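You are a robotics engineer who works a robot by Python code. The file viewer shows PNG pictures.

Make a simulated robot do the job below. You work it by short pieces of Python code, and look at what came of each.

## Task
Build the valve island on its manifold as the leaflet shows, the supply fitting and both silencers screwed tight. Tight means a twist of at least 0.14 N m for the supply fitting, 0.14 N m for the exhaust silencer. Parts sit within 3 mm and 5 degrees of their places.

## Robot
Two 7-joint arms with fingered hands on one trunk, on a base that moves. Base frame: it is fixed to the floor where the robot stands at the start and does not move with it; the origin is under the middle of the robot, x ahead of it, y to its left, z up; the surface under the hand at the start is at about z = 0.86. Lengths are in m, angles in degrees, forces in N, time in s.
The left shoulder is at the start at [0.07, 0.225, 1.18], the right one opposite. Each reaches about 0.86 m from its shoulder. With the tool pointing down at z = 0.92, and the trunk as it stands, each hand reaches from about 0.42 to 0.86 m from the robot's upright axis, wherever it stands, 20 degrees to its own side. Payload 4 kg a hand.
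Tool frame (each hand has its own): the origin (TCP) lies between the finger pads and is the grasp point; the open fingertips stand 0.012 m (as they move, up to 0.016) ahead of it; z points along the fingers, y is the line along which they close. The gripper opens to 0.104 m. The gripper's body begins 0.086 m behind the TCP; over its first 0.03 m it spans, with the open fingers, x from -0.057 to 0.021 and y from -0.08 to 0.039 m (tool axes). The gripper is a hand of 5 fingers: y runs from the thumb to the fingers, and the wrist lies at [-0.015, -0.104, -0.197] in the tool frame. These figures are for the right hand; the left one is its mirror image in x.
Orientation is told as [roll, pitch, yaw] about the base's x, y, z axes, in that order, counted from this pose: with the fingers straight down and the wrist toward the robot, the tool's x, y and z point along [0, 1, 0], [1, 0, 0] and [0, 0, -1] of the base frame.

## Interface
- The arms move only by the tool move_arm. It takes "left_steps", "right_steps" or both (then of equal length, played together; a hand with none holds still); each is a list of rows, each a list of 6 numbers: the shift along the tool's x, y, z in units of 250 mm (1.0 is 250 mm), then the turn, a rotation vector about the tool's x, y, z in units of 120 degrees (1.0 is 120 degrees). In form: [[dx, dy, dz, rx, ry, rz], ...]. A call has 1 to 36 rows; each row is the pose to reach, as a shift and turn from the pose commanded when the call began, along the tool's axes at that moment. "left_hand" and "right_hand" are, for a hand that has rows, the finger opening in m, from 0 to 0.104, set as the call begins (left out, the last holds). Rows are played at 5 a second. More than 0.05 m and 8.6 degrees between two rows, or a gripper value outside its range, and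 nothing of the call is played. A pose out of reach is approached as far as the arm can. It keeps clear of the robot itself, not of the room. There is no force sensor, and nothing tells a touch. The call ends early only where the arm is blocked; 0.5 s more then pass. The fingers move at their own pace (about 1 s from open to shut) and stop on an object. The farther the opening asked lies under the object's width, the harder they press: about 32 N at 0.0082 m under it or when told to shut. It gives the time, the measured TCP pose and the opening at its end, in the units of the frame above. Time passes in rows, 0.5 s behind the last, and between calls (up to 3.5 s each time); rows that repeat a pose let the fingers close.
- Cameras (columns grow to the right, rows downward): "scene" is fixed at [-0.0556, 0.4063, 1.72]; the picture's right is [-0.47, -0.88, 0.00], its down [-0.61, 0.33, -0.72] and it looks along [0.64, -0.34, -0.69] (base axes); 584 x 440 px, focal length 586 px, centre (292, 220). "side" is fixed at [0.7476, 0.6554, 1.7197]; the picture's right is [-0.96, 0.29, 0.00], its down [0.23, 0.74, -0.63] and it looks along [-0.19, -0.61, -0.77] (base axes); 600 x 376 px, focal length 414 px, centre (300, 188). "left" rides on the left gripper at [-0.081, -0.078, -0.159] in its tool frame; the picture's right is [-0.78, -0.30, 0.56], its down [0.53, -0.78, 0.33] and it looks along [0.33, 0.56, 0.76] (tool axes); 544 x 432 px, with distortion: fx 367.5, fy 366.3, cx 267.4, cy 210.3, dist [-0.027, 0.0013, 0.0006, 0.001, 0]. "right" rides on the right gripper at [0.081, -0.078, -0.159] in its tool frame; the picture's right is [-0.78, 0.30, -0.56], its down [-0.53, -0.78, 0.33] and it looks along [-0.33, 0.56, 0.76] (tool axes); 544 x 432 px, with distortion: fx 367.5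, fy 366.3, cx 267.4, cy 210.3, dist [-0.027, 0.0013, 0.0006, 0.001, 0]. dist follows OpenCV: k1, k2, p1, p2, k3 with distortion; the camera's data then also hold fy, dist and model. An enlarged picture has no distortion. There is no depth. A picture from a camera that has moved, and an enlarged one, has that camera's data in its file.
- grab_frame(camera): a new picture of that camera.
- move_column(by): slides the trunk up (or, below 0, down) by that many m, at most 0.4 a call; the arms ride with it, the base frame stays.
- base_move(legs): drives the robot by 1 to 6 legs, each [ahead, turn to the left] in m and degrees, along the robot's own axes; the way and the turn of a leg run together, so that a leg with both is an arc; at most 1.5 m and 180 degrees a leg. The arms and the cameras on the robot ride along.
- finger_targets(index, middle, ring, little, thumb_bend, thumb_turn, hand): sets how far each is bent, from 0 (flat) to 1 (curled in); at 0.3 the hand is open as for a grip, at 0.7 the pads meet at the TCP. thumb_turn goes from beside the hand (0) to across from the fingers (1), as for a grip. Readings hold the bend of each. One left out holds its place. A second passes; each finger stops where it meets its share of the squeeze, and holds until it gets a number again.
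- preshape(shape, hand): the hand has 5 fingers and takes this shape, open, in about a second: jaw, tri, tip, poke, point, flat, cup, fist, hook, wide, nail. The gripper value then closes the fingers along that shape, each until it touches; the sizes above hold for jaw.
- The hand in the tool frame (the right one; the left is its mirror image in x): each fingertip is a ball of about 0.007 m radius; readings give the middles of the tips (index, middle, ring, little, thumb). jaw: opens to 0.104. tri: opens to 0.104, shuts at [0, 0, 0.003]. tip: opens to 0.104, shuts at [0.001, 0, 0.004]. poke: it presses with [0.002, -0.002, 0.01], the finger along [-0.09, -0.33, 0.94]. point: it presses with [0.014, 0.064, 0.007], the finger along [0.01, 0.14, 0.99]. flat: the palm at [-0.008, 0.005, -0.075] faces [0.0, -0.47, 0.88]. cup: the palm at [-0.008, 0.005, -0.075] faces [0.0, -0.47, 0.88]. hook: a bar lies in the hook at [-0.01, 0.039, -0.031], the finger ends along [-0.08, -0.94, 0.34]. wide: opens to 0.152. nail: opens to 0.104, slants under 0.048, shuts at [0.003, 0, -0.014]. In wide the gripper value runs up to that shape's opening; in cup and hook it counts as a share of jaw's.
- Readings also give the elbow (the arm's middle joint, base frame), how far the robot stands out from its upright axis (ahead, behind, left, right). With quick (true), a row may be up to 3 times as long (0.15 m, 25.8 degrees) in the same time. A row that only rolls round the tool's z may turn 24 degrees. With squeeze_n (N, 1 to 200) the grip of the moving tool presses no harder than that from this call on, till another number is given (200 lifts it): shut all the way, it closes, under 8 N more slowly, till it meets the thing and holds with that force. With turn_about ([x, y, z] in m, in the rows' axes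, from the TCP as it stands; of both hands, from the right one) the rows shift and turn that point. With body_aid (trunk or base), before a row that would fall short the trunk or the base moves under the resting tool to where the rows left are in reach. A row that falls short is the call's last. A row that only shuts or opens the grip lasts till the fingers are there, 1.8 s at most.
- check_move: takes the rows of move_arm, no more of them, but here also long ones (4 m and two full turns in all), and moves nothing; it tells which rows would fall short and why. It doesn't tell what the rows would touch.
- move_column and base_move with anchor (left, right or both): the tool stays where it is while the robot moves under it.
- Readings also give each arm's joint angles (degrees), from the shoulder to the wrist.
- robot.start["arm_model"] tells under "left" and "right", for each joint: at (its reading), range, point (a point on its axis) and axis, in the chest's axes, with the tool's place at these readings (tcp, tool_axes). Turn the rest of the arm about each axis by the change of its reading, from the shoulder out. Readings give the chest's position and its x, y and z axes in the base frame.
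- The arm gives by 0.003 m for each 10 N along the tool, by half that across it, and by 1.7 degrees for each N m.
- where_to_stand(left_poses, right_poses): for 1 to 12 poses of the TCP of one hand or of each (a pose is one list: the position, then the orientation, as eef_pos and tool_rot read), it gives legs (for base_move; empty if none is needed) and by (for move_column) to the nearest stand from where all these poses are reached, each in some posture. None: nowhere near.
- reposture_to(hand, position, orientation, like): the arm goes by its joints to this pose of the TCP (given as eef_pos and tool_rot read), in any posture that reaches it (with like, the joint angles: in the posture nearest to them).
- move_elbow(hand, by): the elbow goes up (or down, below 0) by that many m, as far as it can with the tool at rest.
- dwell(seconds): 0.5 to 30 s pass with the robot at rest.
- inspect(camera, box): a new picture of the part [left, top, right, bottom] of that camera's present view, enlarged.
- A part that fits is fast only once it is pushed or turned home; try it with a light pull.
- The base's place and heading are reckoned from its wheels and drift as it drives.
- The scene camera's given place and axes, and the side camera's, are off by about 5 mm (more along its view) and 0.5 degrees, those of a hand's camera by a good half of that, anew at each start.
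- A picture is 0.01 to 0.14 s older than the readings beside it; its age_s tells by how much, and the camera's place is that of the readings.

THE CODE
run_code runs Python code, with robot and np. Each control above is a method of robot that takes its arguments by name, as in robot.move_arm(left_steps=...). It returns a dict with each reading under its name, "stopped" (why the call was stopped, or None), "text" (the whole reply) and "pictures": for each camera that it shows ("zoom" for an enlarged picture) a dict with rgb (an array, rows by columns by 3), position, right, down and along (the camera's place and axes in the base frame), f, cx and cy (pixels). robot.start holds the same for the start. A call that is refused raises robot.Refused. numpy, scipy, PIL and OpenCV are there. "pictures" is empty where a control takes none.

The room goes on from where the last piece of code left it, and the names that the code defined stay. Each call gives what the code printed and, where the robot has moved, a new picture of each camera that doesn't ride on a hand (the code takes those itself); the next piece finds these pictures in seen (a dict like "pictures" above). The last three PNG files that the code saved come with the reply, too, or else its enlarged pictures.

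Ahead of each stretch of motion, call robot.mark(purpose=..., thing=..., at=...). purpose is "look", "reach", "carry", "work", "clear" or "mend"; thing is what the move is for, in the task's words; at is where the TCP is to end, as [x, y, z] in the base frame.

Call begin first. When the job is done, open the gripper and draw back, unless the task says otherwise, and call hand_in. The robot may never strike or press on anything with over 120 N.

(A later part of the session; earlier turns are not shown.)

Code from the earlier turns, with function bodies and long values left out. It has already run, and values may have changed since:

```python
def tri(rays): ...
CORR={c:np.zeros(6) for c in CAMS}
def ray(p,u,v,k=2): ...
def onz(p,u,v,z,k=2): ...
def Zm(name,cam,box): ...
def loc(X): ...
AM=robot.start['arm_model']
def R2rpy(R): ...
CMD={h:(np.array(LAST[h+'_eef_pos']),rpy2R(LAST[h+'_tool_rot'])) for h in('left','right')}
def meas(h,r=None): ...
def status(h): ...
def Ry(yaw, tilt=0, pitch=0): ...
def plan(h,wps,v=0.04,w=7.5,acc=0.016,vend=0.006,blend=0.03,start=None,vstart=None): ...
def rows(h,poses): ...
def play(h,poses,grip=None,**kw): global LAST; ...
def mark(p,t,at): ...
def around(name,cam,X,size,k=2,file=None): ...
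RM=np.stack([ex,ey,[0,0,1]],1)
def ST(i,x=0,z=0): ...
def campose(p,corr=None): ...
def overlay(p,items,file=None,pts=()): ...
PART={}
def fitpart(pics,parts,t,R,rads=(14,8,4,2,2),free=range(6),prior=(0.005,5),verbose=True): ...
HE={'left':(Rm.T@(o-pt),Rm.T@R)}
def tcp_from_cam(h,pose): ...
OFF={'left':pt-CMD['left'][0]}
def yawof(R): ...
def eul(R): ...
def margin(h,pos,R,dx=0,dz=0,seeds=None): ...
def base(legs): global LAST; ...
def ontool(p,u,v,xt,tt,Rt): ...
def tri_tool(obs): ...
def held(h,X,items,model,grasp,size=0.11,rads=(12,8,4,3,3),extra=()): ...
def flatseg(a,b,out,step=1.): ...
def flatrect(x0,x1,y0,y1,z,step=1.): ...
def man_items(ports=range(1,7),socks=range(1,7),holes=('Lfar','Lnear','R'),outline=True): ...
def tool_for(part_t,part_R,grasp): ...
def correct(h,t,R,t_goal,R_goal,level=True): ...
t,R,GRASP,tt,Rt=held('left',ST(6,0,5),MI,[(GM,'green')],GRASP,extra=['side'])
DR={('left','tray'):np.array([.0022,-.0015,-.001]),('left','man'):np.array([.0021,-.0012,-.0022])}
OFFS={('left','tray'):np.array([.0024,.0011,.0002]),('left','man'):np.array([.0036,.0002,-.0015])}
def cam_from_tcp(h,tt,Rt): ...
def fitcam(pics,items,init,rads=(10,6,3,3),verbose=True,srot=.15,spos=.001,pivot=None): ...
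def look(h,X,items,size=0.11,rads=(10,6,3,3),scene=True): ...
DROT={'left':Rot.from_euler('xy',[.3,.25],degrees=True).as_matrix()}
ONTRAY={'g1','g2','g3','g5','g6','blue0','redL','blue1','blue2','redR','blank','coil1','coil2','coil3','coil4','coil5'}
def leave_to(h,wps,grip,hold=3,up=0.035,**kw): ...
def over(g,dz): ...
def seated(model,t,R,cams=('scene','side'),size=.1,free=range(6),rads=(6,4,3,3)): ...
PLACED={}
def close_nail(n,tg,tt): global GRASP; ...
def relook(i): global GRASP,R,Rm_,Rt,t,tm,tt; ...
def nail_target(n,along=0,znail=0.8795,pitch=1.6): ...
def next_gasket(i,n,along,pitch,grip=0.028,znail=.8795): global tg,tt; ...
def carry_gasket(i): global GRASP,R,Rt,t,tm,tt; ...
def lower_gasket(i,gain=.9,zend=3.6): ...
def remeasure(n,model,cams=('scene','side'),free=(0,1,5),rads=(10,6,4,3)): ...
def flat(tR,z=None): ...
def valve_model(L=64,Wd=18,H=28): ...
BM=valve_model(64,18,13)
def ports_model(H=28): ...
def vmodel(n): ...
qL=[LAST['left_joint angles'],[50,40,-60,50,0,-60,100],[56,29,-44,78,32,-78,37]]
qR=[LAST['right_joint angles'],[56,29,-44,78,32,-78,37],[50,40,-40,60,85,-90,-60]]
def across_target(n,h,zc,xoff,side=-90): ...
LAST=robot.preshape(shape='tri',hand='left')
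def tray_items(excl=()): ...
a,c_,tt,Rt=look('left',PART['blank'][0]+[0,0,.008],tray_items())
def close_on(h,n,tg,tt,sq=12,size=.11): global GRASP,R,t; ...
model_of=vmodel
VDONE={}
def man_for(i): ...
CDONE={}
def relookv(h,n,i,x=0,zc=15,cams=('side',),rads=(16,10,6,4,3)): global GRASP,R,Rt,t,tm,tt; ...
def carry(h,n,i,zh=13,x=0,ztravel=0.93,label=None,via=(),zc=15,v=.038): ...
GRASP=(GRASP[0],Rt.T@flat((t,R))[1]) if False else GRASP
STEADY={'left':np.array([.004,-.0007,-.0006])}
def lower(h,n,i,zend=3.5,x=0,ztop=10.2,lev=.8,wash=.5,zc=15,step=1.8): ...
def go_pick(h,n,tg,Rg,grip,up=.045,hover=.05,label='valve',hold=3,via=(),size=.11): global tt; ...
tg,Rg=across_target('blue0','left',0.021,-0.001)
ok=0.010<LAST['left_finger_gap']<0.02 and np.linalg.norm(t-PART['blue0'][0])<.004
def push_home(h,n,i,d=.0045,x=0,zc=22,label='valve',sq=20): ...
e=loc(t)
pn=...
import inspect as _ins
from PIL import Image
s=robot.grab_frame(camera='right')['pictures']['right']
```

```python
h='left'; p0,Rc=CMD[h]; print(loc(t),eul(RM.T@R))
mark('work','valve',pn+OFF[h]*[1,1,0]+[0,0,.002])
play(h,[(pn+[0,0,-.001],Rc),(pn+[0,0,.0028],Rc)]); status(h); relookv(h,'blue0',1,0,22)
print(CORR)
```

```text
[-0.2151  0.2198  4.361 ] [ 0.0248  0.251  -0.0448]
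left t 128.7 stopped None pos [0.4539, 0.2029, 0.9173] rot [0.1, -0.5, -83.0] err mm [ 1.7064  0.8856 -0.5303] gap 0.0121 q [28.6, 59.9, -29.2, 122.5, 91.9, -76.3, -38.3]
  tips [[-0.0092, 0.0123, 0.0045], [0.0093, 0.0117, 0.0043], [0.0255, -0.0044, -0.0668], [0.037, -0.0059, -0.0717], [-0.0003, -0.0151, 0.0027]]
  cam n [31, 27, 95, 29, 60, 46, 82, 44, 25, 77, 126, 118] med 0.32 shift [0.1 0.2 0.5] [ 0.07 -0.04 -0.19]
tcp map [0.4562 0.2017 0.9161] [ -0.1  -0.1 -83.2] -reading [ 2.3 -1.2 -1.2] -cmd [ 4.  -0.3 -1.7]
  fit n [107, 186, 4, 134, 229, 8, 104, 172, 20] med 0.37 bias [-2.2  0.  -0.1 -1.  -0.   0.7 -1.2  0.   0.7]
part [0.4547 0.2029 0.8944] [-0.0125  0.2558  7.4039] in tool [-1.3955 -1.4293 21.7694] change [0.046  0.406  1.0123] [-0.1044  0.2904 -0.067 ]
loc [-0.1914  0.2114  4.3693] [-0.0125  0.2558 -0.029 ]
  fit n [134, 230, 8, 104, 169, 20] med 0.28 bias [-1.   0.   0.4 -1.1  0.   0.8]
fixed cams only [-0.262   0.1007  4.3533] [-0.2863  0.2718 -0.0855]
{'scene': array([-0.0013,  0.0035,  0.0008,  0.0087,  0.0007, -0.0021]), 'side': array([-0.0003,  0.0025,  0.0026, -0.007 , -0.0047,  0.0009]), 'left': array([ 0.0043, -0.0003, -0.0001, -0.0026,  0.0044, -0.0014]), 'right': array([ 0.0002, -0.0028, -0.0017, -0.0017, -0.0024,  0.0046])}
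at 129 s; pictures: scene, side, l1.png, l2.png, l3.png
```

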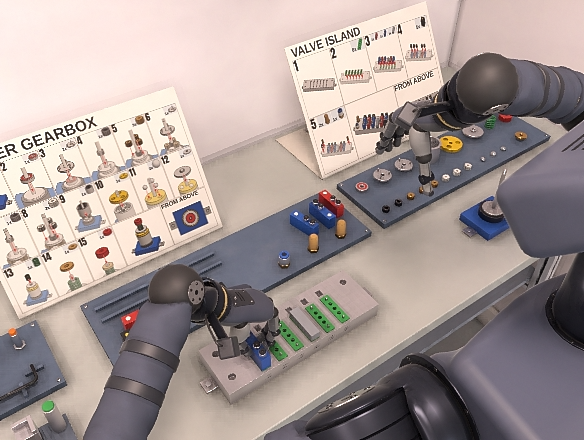

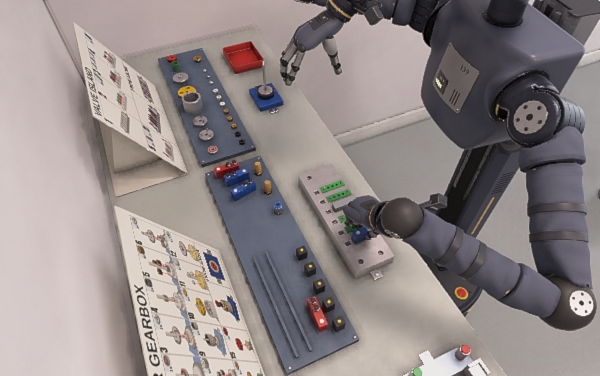

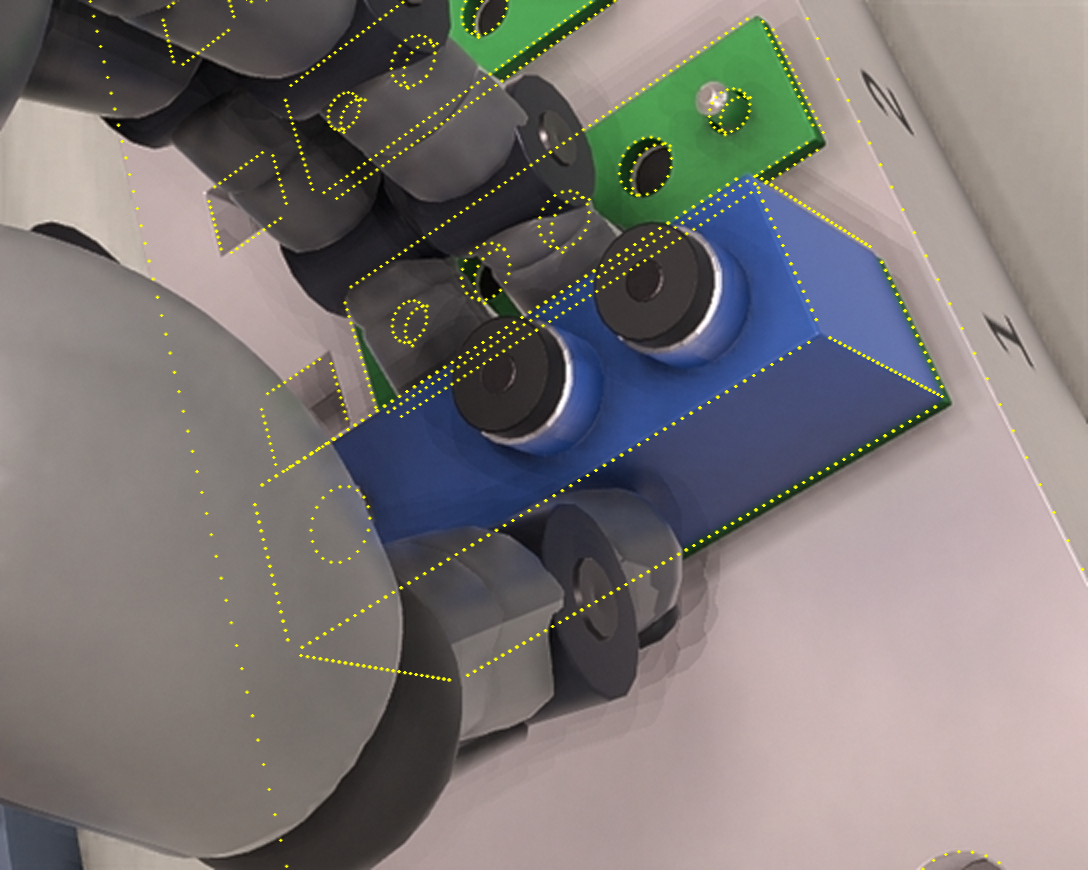

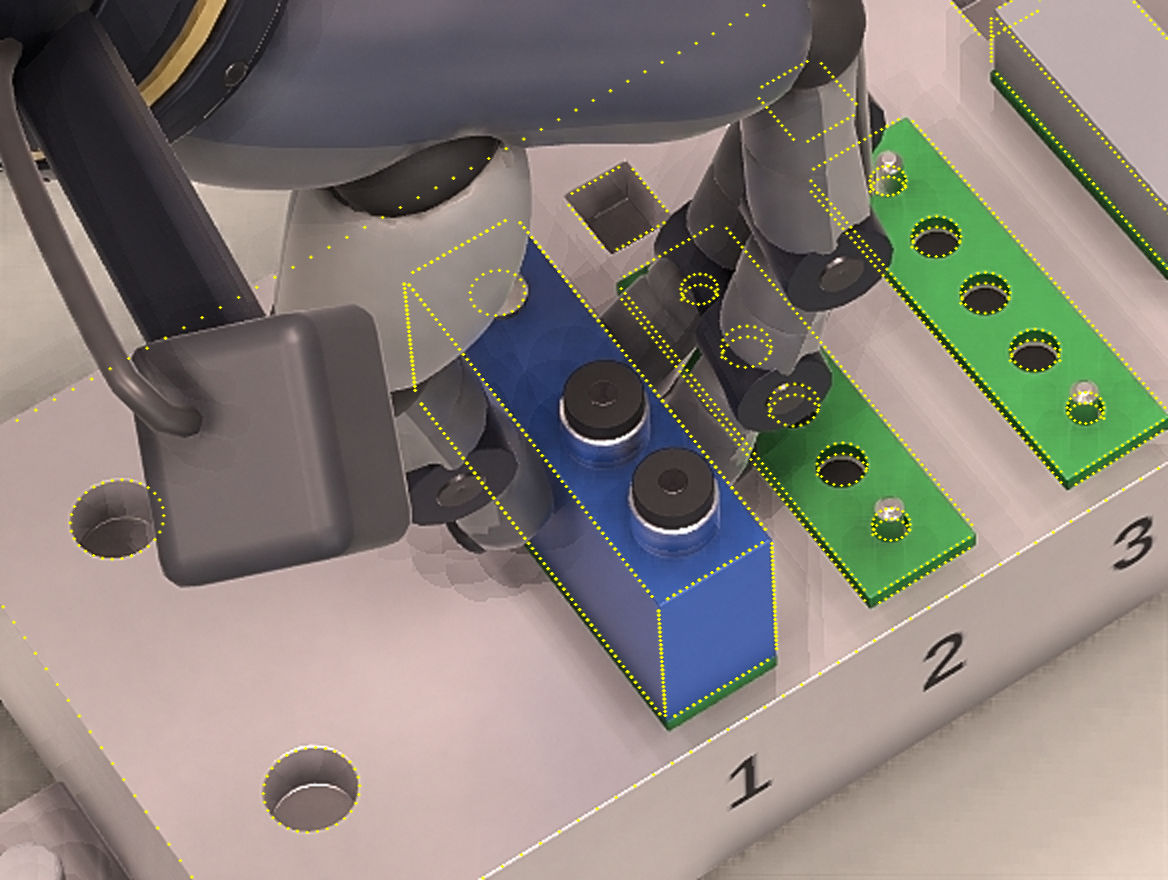

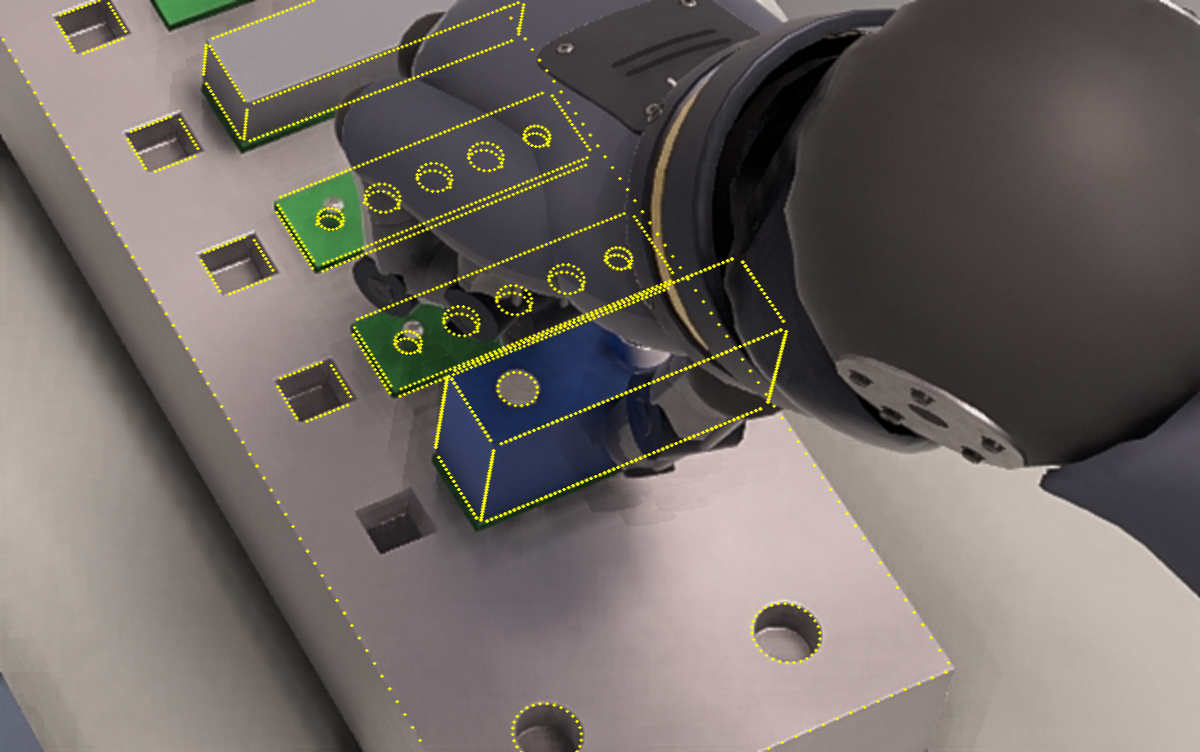

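```python
VDONE[1]='blue0'; PLACED['V1']=flat((t,R))
for n in ['redR','blue1','blue2','redL']:
    remeasure(n,vmodel(n),cams=('scene','side') if n!='redL' else ('side',))
s=robot.grab_frame(camera='scene')['pictures']['scene']; s['cam']='scene'
print('leaflet foot',onz(s,(646,358),0.86),onz(s,(900,235),0.86))
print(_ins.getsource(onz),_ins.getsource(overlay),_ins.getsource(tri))
print(BM[:,:3].min(0),BM[:,:3].max(0))
qR=LAST['right_joint angles']; qL=LAST['left_joint angles']
for nm,hh,pos,yw in [('redR','right',PART['redR'][0]+[0,0,.022],7.3),('st5','right',ST(5,0,26),7.4),('blue1','right',PART['blue1'][0]+[0,0,.022],19.8),('st6','right',ST(6,0,26),7.4),('blue2','right',PART['blue2'][0]+[0,0,.026],-79.4),('blue2 up','right',PART['blue2'][0]+[0,0,.08],-79.4),('st3','right',ST(3,0,30),97.4),('redL','left',PART['redL'][0]+[0,0,.022],-84.6),('st2','left',ST(2,0,26),-172.6),('b2 L','left',PART['blue2'][0]+[0,0,.022],10.6),('st3 L','left',ST(3,0,26),-172.6)]:
    m=margin(hh,pos,Ry(yw),dx=.057,seeds=[qR if hh=='right' else qL,None]); print(nm,round(m[0],1),None if m[1] is None else np.round(m[1]))
```

```text
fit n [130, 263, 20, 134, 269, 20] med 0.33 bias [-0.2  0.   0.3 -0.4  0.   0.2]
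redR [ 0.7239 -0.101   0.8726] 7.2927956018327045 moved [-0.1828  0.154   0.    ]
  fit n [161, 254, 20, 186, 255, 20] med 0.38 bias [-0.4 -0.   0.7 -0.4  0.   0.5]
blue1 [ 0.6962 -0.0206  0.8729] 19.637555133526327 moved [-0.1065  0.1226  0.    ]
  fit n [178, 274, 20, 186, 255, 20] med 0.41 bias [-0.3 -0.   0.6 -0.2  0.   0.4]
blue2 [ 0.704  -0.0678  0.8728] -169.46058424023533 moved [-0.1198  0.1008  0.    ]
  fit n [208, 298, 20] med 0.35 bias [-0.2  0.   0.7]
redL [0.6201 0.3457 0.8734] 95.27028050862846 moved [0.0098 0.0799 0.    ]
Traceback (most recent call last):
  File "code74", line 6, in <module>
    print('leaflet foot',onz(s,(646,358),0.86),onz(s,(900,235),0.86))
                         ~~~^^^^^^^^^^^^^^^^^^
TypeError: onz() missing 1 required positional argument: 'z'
at 129 s; pictures: 622_zoom.png, 624_zoom.png, 626_zoom.png
```

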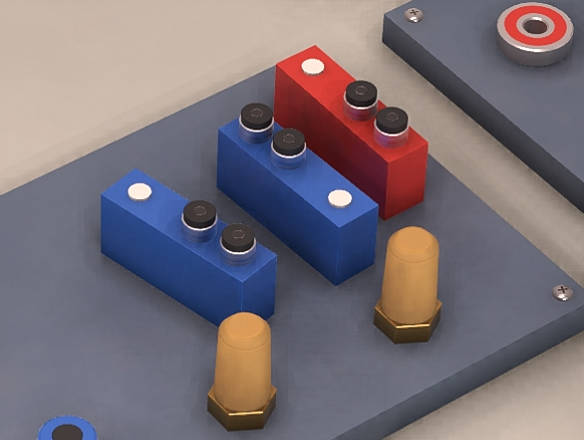

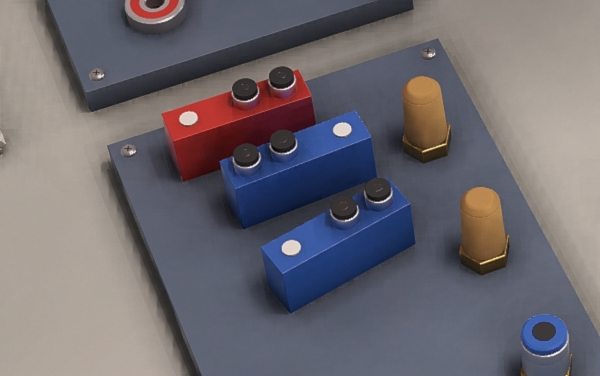

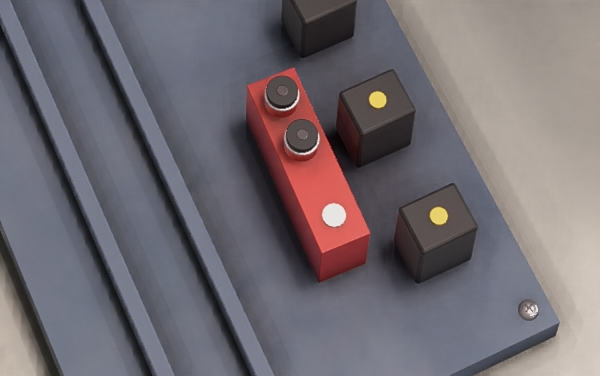

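```python
print('leaflet foot',onz(s,646,358,0.86),onz(s,900,235,0.86))
print(BM[:,:3].min(0),BM[:,:3].max(0))
qR=LAST['right_joint angles']; qL=LAST['left_joint angles']
for nm,hh,pos,yw in [('redR','right',PART['redR'][0]+[0,0,.022],7.3),('st5','right',ST(5,0,26),7.4),('blue1','right',PART['blue1'][0]+[0,0,.022],19.8),('st6','right',ST(6,0,26),7.4),('blue2','right',PART['blue2'][0]+[0,0,.026],-79.4),('blue2 up','right',PART['blue2'][0]+[0,0,.08],-79.4),('st3','right',ST(3,0,30),97.4),('redL','left',PART['redL'][0]+[0,0,.022],-84.6),('st2','left',ST(2,0,26),-172.6),('b2 L','left',PART['blue2'][0]+[0,0,.022],10.6),('st3 L','left',ST(3,0,26),-172.6)]:
    m=margin(hh,pos,Ry(yw),dx=.057,seeds=[qR if hh=='right' else qL,None]); print(nm,round(m[0],1),None if m[1] is None else np.round(m[1]))
print(AM['right']['range'])
```

```text
leaflet foot [ 0.8306 -0.145   0.86  ] [ 0.8946 -0.566   0.86  ]
[-0.032 -0.009  0.   ] [0.032 0.009 0.013]
redR 43.8 [ 64.  25. -65.  81.  40. -71.  44.]
st5 26.7 [  92.    7. -104.  117.   49.  -87.  108.]
blue1 44.2 [ 71.  21. -77.  83.  47. -65.  44.]
st6 22.2 [ 83.  15. -97. 122.  43. -93. 101.]
blue2 8.8 [  82.   -3.  -92.   45.   56. -106.  126.]
blue2 up 8.0 [  91.   -2.  -99.   48.   68. -107.  127.]
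st3 34.2 [ 72.  11. -81.  98.  82. -62. -15.]
redL 33.4 [ 63.  54. -60.  68. 109. -82. -78.]
st2 19.6 [  88.   40.  -99.   99.  121.  -95. -114.]
b2 L 22.0 [ 79.  -1. -88.  64.  42. -79.  81.]
st3 L 20.4 [  87.   35.  -98.   97.  121.  -95. -112.]
[[-66.0, 170.0], [-23.0, 147.0], [-147.0, 147.0], [2.0, 144.0], [-164.0, 164.0], [-115.0, 115.0], [-172.0, 172.0]]
at 129 s; pictures: none, as the robot has not moved
```

```python
def play2(L=None,Rr=None,gl=None,gr=None,**kw):
    global LAST
    n=max(len(L),len(Rr)); L=L+[L[-1]]*(n-len(L)); Rr=Rr+[Rr[-1]]*(n-len(Rr))
    a=dict(left_steps=rows('left',L),right_steps=rows('right',Rr))
    c=robot.check_move(**a)['text']; assert 'short' not in c or c.startswith('every row'),c
    if gl is not None: a['left_hand']=float(gl)
    if gr is not None: a['right_hand']=float(gr)
    LAST=robot.move_arm(**a,**kw); CMD['left']=L[-1]; CMD['right']=Rr[-1]
    if LAST['stopped'] or 'short' in LAST['text']: print('!!',LAST['text'])
def end_target(n,zc,flip=0,xoff=0):
    t_,R_=PART[n]; Rg=Ry(yawof(R_)+flip); return t_+[0,0,zc]-Rg@np.array([xoff,0,0.0035]),Rg
b=robot.grab_frame(camera='right')['pictures']['right']; b['cam']='right'
o_,R_=campose(b); pm,Rm=meas('right'); HE['right']=(Rm.T@(o_-pm),Rm.T@R_); print(HE['right'])
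DROT['right']=np.eye(3)
for z_ in ('tray','man'): DR['right',z_]=np.zeros(3); OFFS['right',z_]=np.zeros(3)
tg,Rg=end_target('redR',.0195); tgL,RgL=end_target('redL',.0195,-180); print(tg,tgL,R2rpy(RgL))
mark('reach','red valve',tg)
LAST=robot.preshape(shape='tip',hand='right')
p0,Rc=CMD['left']
L=[(p0,Rc)]*3+plan('left',[(p0+[0,0,.05],Rc),(tgL-OFFS['left','tray']+[0,0,.065],DROT['left'].T@RgL)],vstart=.004,blend=.025)
Rr=plan('right',[(tg+[0,0,.09],Rg),(tg+[0,0,.032],Rg)],v=.035,vend=.004)
print(len(L),len(Rr))
play2(L,Rr,0.032,0.080); status('left'); status('right')
```

```text
(array([ 0.0817, -0.0758, -0.1607]), array([[-0.7781, -0.5314, -0.335 ],
       [ 0.2931, -0.7788,  0.5546],
       [-0.5556,  0.3333,  0.7617]]))
[ 0.7239 -0.101   0.8956] [0.6201 0.3457 0.8964] [  0.       0.     -84.7297]
13 12
left t 132.6 stopped None pos [0.6142, 0.347, 0.962] rot [0.0, -0.4, -84.2] err mm [-3.5168  1.9267  1.1348] gap 0.0316 q [55.3, 48.8, -31.5, 72.1, 94.5, -98.8, -69.0]
  tips [[-0.0094, 0.0229, 0.0039], [0.008, 0.023, 0.0038], [0.0252, -0.0072, -0.0555], [0.0358, -0.0082, -0.0625], [-0.0001, -0.0252, 0.0032]]
right t 132.6 stopped None pos [0.7263, -0.1003, 0.9272] rot [-0.3, 0.0, 7.6] err mm [ 2.403   0.7491 -0.4359] gap 0.0808 q [79.0, 28.5, -82.7, 82.5, 51.9, -65.9, 51.6]
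  tips [[0.0005, 0.0468, 0.0036], [-0.009, -0.0036, -0.0477], [-0.025, -0.0069, -0.0553], [-0.0366, -0.008, -0.0614], [0.0, -0.0474, 0.0025]]
at 133 s; pictures: scene, side
```

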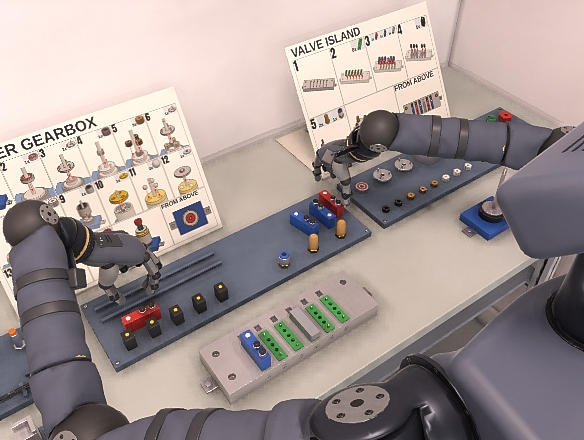

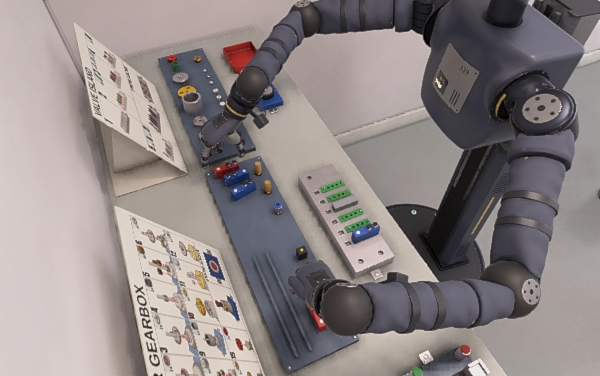

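```python
h='right'; X=PART['redR'][0]+[0,0,.035]
a=around('a_l',h,X,.13); pics=[a,Zm('a_w',h,[0,192,300,432]),Zm('a_w2',h,[0,0,300,240])]
pm,Rm=meas(h); its=[it for it in tray_items(['redL','coil1','coil2','coil3','coil4','coil5'])]
ps=fitcam(pics,its,cam_from_tcp(h,pm,Rm),rads=(20,12,6,3,3),pivot=pm,srot=.5,spos=.004); tt,Rt=tcp_from_cam(h,ps)
print(tt-pm,R2rpy(Rt),R2rpy(Rm))
tp=tt+np.array(LAST[h+'_fingertips'])@Rt.T; B=[(tp[0],.007),(tp[4],.0085)]
c_=around('a_c','scene',X,.13); s_=around('a_s','side',X,.13)
overlay(a,its,'l1.png',B);overlay(c_,its,'l2.png',B);overlay(s_,its,'l3.png',B);
```

```text
cam n [186, 196, 20, 194, 293, 20, 178, 275, 20, 207, 266, 20, 194, 296, 20, 88, 118, 20, 27, 21] med 0.31 shift [-0.6 -1.  -0.3] [ 0.53  0.03 -0.05]
[-0.0006 -0.001  -0.0003] [ 0.2291 -0.0402  7.5527] [-0.3  0.   7.6]
at 133 s; pictures: l1.png, l2.png, l3.png
```

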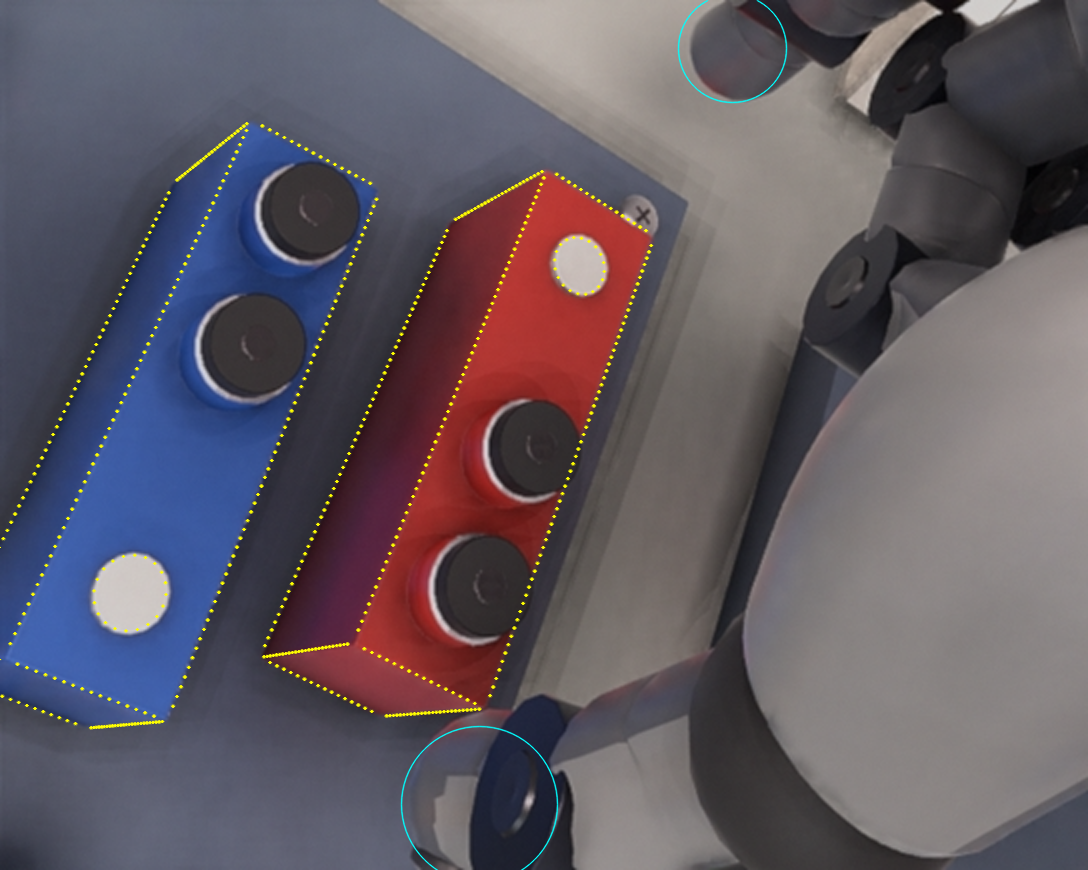

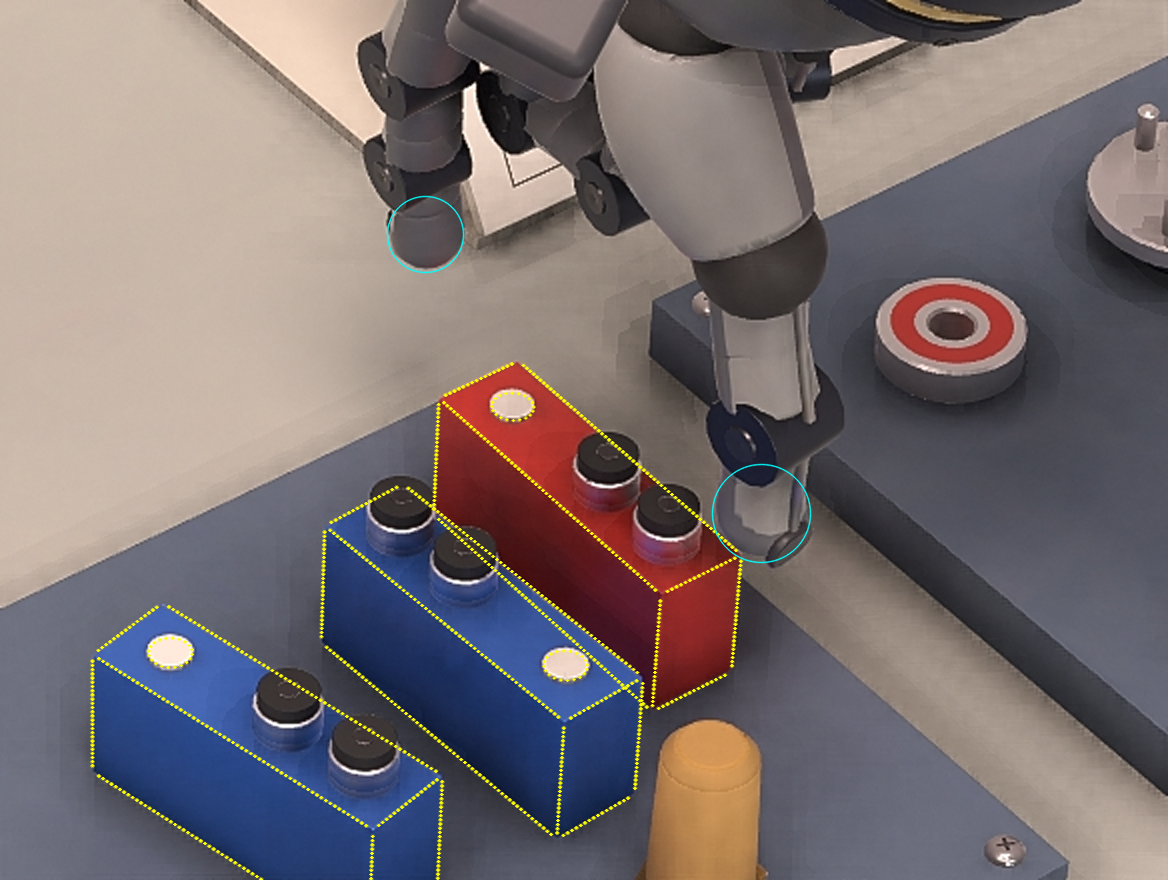

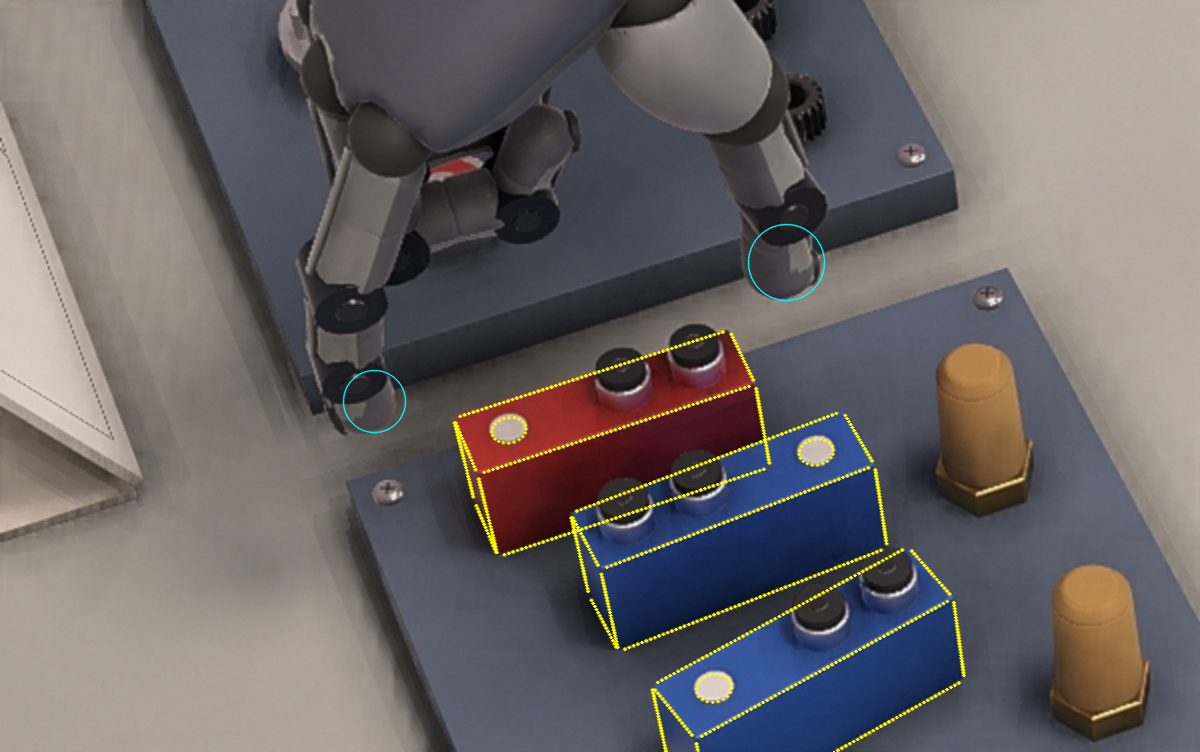

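```python
xi,e1=tri([ray(a,742,48),ray(c_,426,233),ray(s_,367,398)]); xt,e2=tri([ray(a,489,789),ray(c_,762,513),ray(s_,780,260)])
print((xi-tp[0])*1000,e1,(xt-tp[4])*1000,e2)
d=((xi-tp[0])+(xt-tp[4]))/2; tt=tt+d
HE[h]=(Rm.T@(ps[0]-tt),Rm.T@ps[1]); print(HE[h]); 
for z_ in ('tray','man'): DR[h,z_]=tt-pm; OFFS[h,z_]=tt-pm+0.5*(pm-CMD[h][0])
print(DR[h,'tray'],OFFS[h,'tray'])
g=tg-OFFS[h,'tray']; play(h,plan(h,[(g,Rg)],vend=.003,vstart=.006)); status(h)
def tray_near(X,r=.16,excl=()): return [it for it in tray_items(excl) if np.linalg.norm(it[2][:2]-X[:2])<r]
X=PART['redR'][0]+[0,0,.015]; its=tray_near(X)
a,c_,tt,Rt=look(h,X,its,.13); print('to go',(tg-tt)*1000)
tp=tt+np.array(LAST[h+'_fingertips'])@Rt.T; B=[(tp[0],.007),(tp[4],.0085)]
s_=around('a_s','side',X,.13)
overlay(a,its,'l1.png',B);overlay(c_,its,'l2.png',B);overlay(s_,its,'l3.png',B);
```

```text
[ 1.2576 -1.1495 -0.4291] 0.0005803686888211656 [ 1.3403 -0.7926 -0.435 ] 0.0006607383876341121
(array([ 0.0814, -0.077 , -0.1618]), array([[-0.7834, -0.5277, -0.3284],
       [ 0.2921, -0.779 ,  0.5548],
       [-0.5486,  0.3387,  0.7644]]))
[ 0.0007 -0.0019 -0.0008] [ 0.0019 -0.0016 -0.001 ]
right t 133.7 stopped None pos [0.7232, -0.0972, 0.8957] rot [-0.3, 0.0, 7.6] err mm [ 1.1994  2.2835 -0.9098] gap 0.0808 q [75.9, 28.1, -83.5, 82.1, 48.8, -63.7, 53.2]
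  tips [[0.0005, 0.0468, 0.0036], [-0.009, -0.0036, -0.0477], [-0.025, -0.0069, -0.0553], [-0.0366, -0.008, -0.0614], [0.0, -0.0474, 0.0025]]
  cam n [190, 239, 20, 185, 265, 20, 146, 230, 193, 257, 20, 186, 276, 20, 109, 150, 20, 45, 61, 42, 44] med 0.32 shift [-0.7 -0.2  0.4] [ 0.14 -0.03  0.01]
tcp map [ 0.7232 -0.0993  0.8953] [-0.2 -0.1  7.6] -reading [ 0.  -2.1 -0.4] -cmd [ 1.2  0.2 -1.3]
to go [ 0.6792 -1.7538  0.2913]
at 134 s; pictures: scene, side, l1.png, l2.png, l3.png
```

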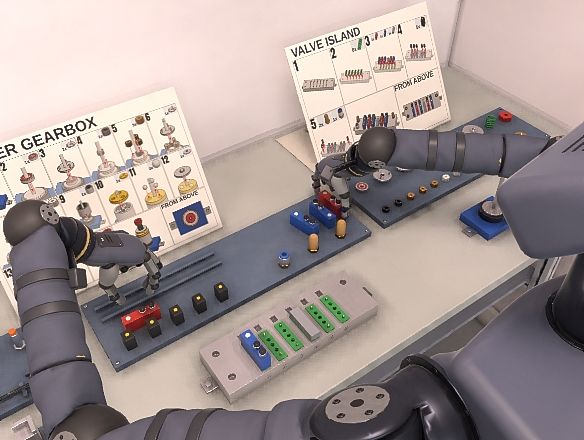

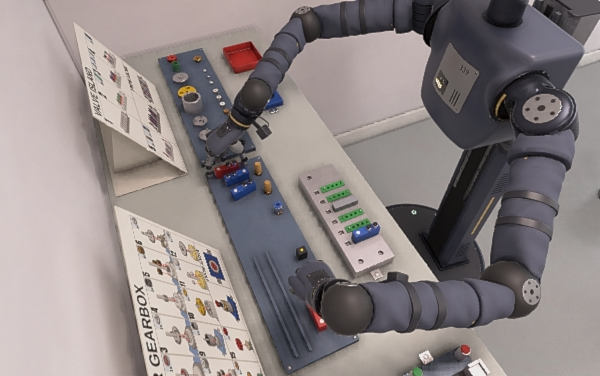

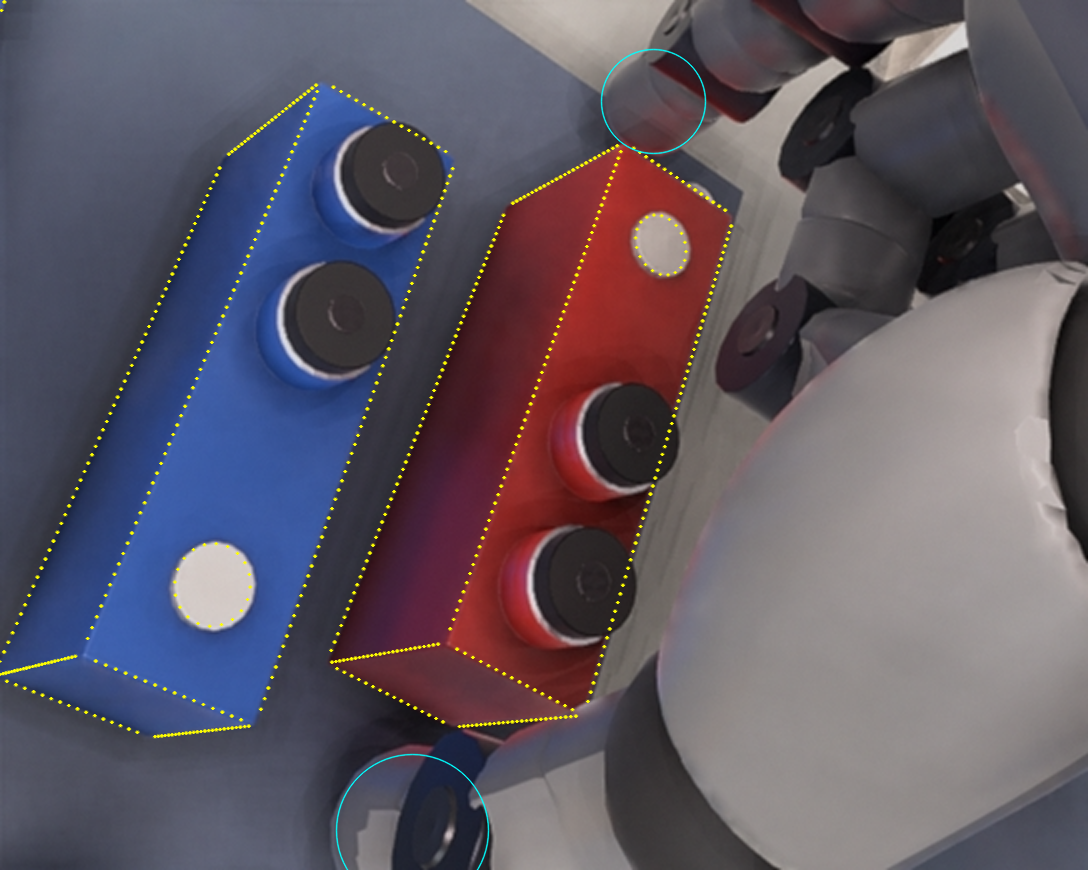

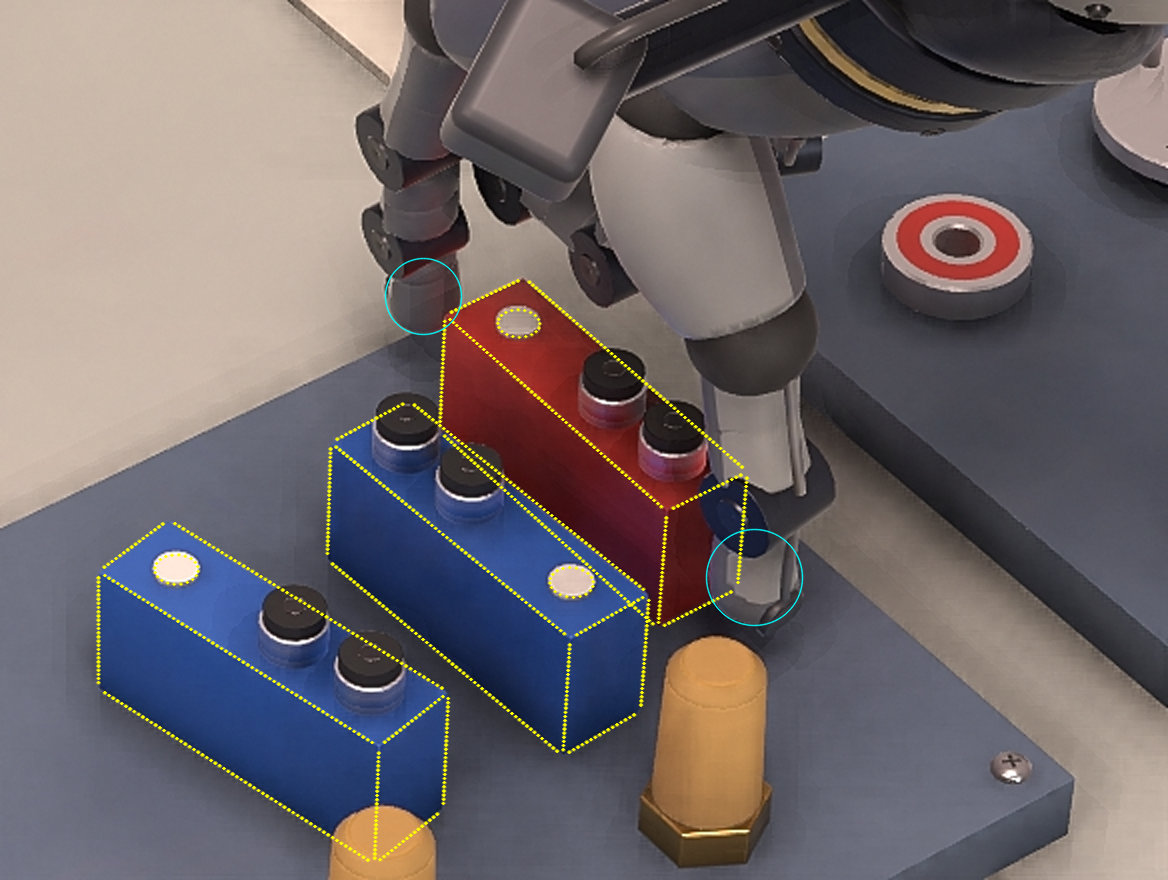

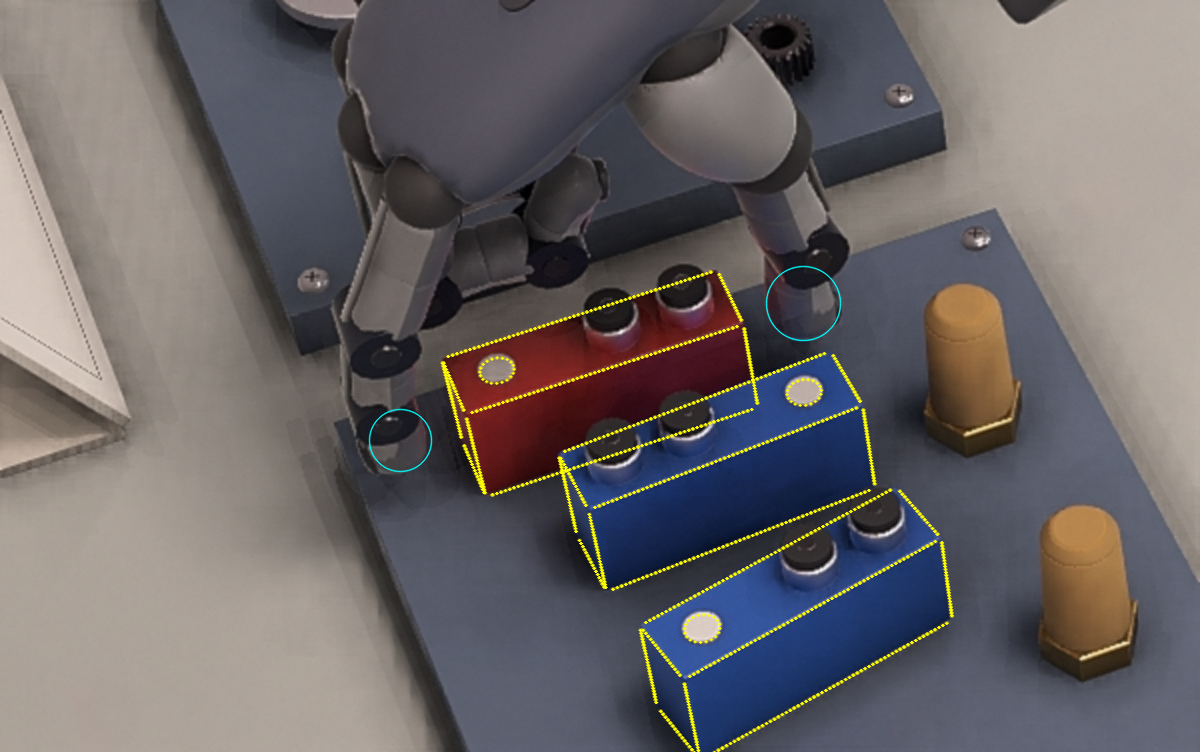

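```python
_ti=tray_items
def close_on(h,n,tg,tt,sq=12,size=.12,gain=1.):
    global GRASP,t,R
    p0,Rc=CMD[h]; p1=p0+(tg-tt)*gain
    if np.linalg.norm(tg-tt)>.003: play(h,[((p0+p1)/2,Rc),(p1,Rc)])
    play(h,[(p1,Rc)]*3,0.0,squeeze_n=sq); status(h)
    ONTRAY.discard(n); X=PART[n][0]+[0,0,.012]
    a,c_,tt,Rt=look(h,X,tray_near(X)+EXTRA,size); s_=around('a_s','side',X,size)
    t,R=fitpart([a,c_,s_],model_of(n),*PART[n],rads=(12,8,4,3,3)); GRASP=(Rt.T@(t-tt),Rt.T@R); print(t,eul(R),'moved',(t-PART[n][0])*1000,'in tool',GRASP[0]*1000)
    its=tray_near(X)+[(E,k,t,R) for E,k in model_of(n)]
    overlay(a,its,'l1.png');overlay(c_,its,'l2.png');overlay(s_,its,'l3.png')
EXTRA=[]
close_on(h,'redR',tg,tt,sq=15,gain=.5)
```

```text
right t 135.7 stopped None pos [0.723, -0.0977, 0.8962] rot [-0.3, 0.1, 7.6] err mm [ 0.6598  2.6603 -0.5554] gap 0.0593 q [76.0, 28.2, -83.4, 82.1, 48.9, -63.8, 53.1]
  tips [[-0.0005, 0.0369, 0.0043], [-0.0098, -0.004, -0.0561], [-0.0239, -0.0071, -0.0632], [-0.0355, -0.0081, -0.0689], [-0.0006, -0.0364, 0.0028]]
  cam n [176, 250, 20, 145, 228, 193, 261, 20, 110, 151, 20, 45, 46] med 0.27 shift [-0.6 -0.   0.6] [-0.05 -0.05 -0.03]
tcp map [ 0.7229 -0.0997  0.8961] [-0.4  0.1  7.6] -reading [-0.1 -2.  -0.1] -cmd [ 0.6  0.7 -0.6]
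  fit n [150, 243, 20, 92, 212, 20, 131, 256, 20] med 0.36 bias [-0.6 -0.   0.7 -0.7 -0.   0.6 -0.8  0.   0.6]
[ 0.7254 -0.1012  0.8727] [-0.4055 -0.2963  7.4058] moved [ 1.5283 -0.1042  0.1055] in tool [-1.6234  2.3053 23.4135]
at 136 s; pictures: scene, side, l1.png, l2.png, l3.png
```

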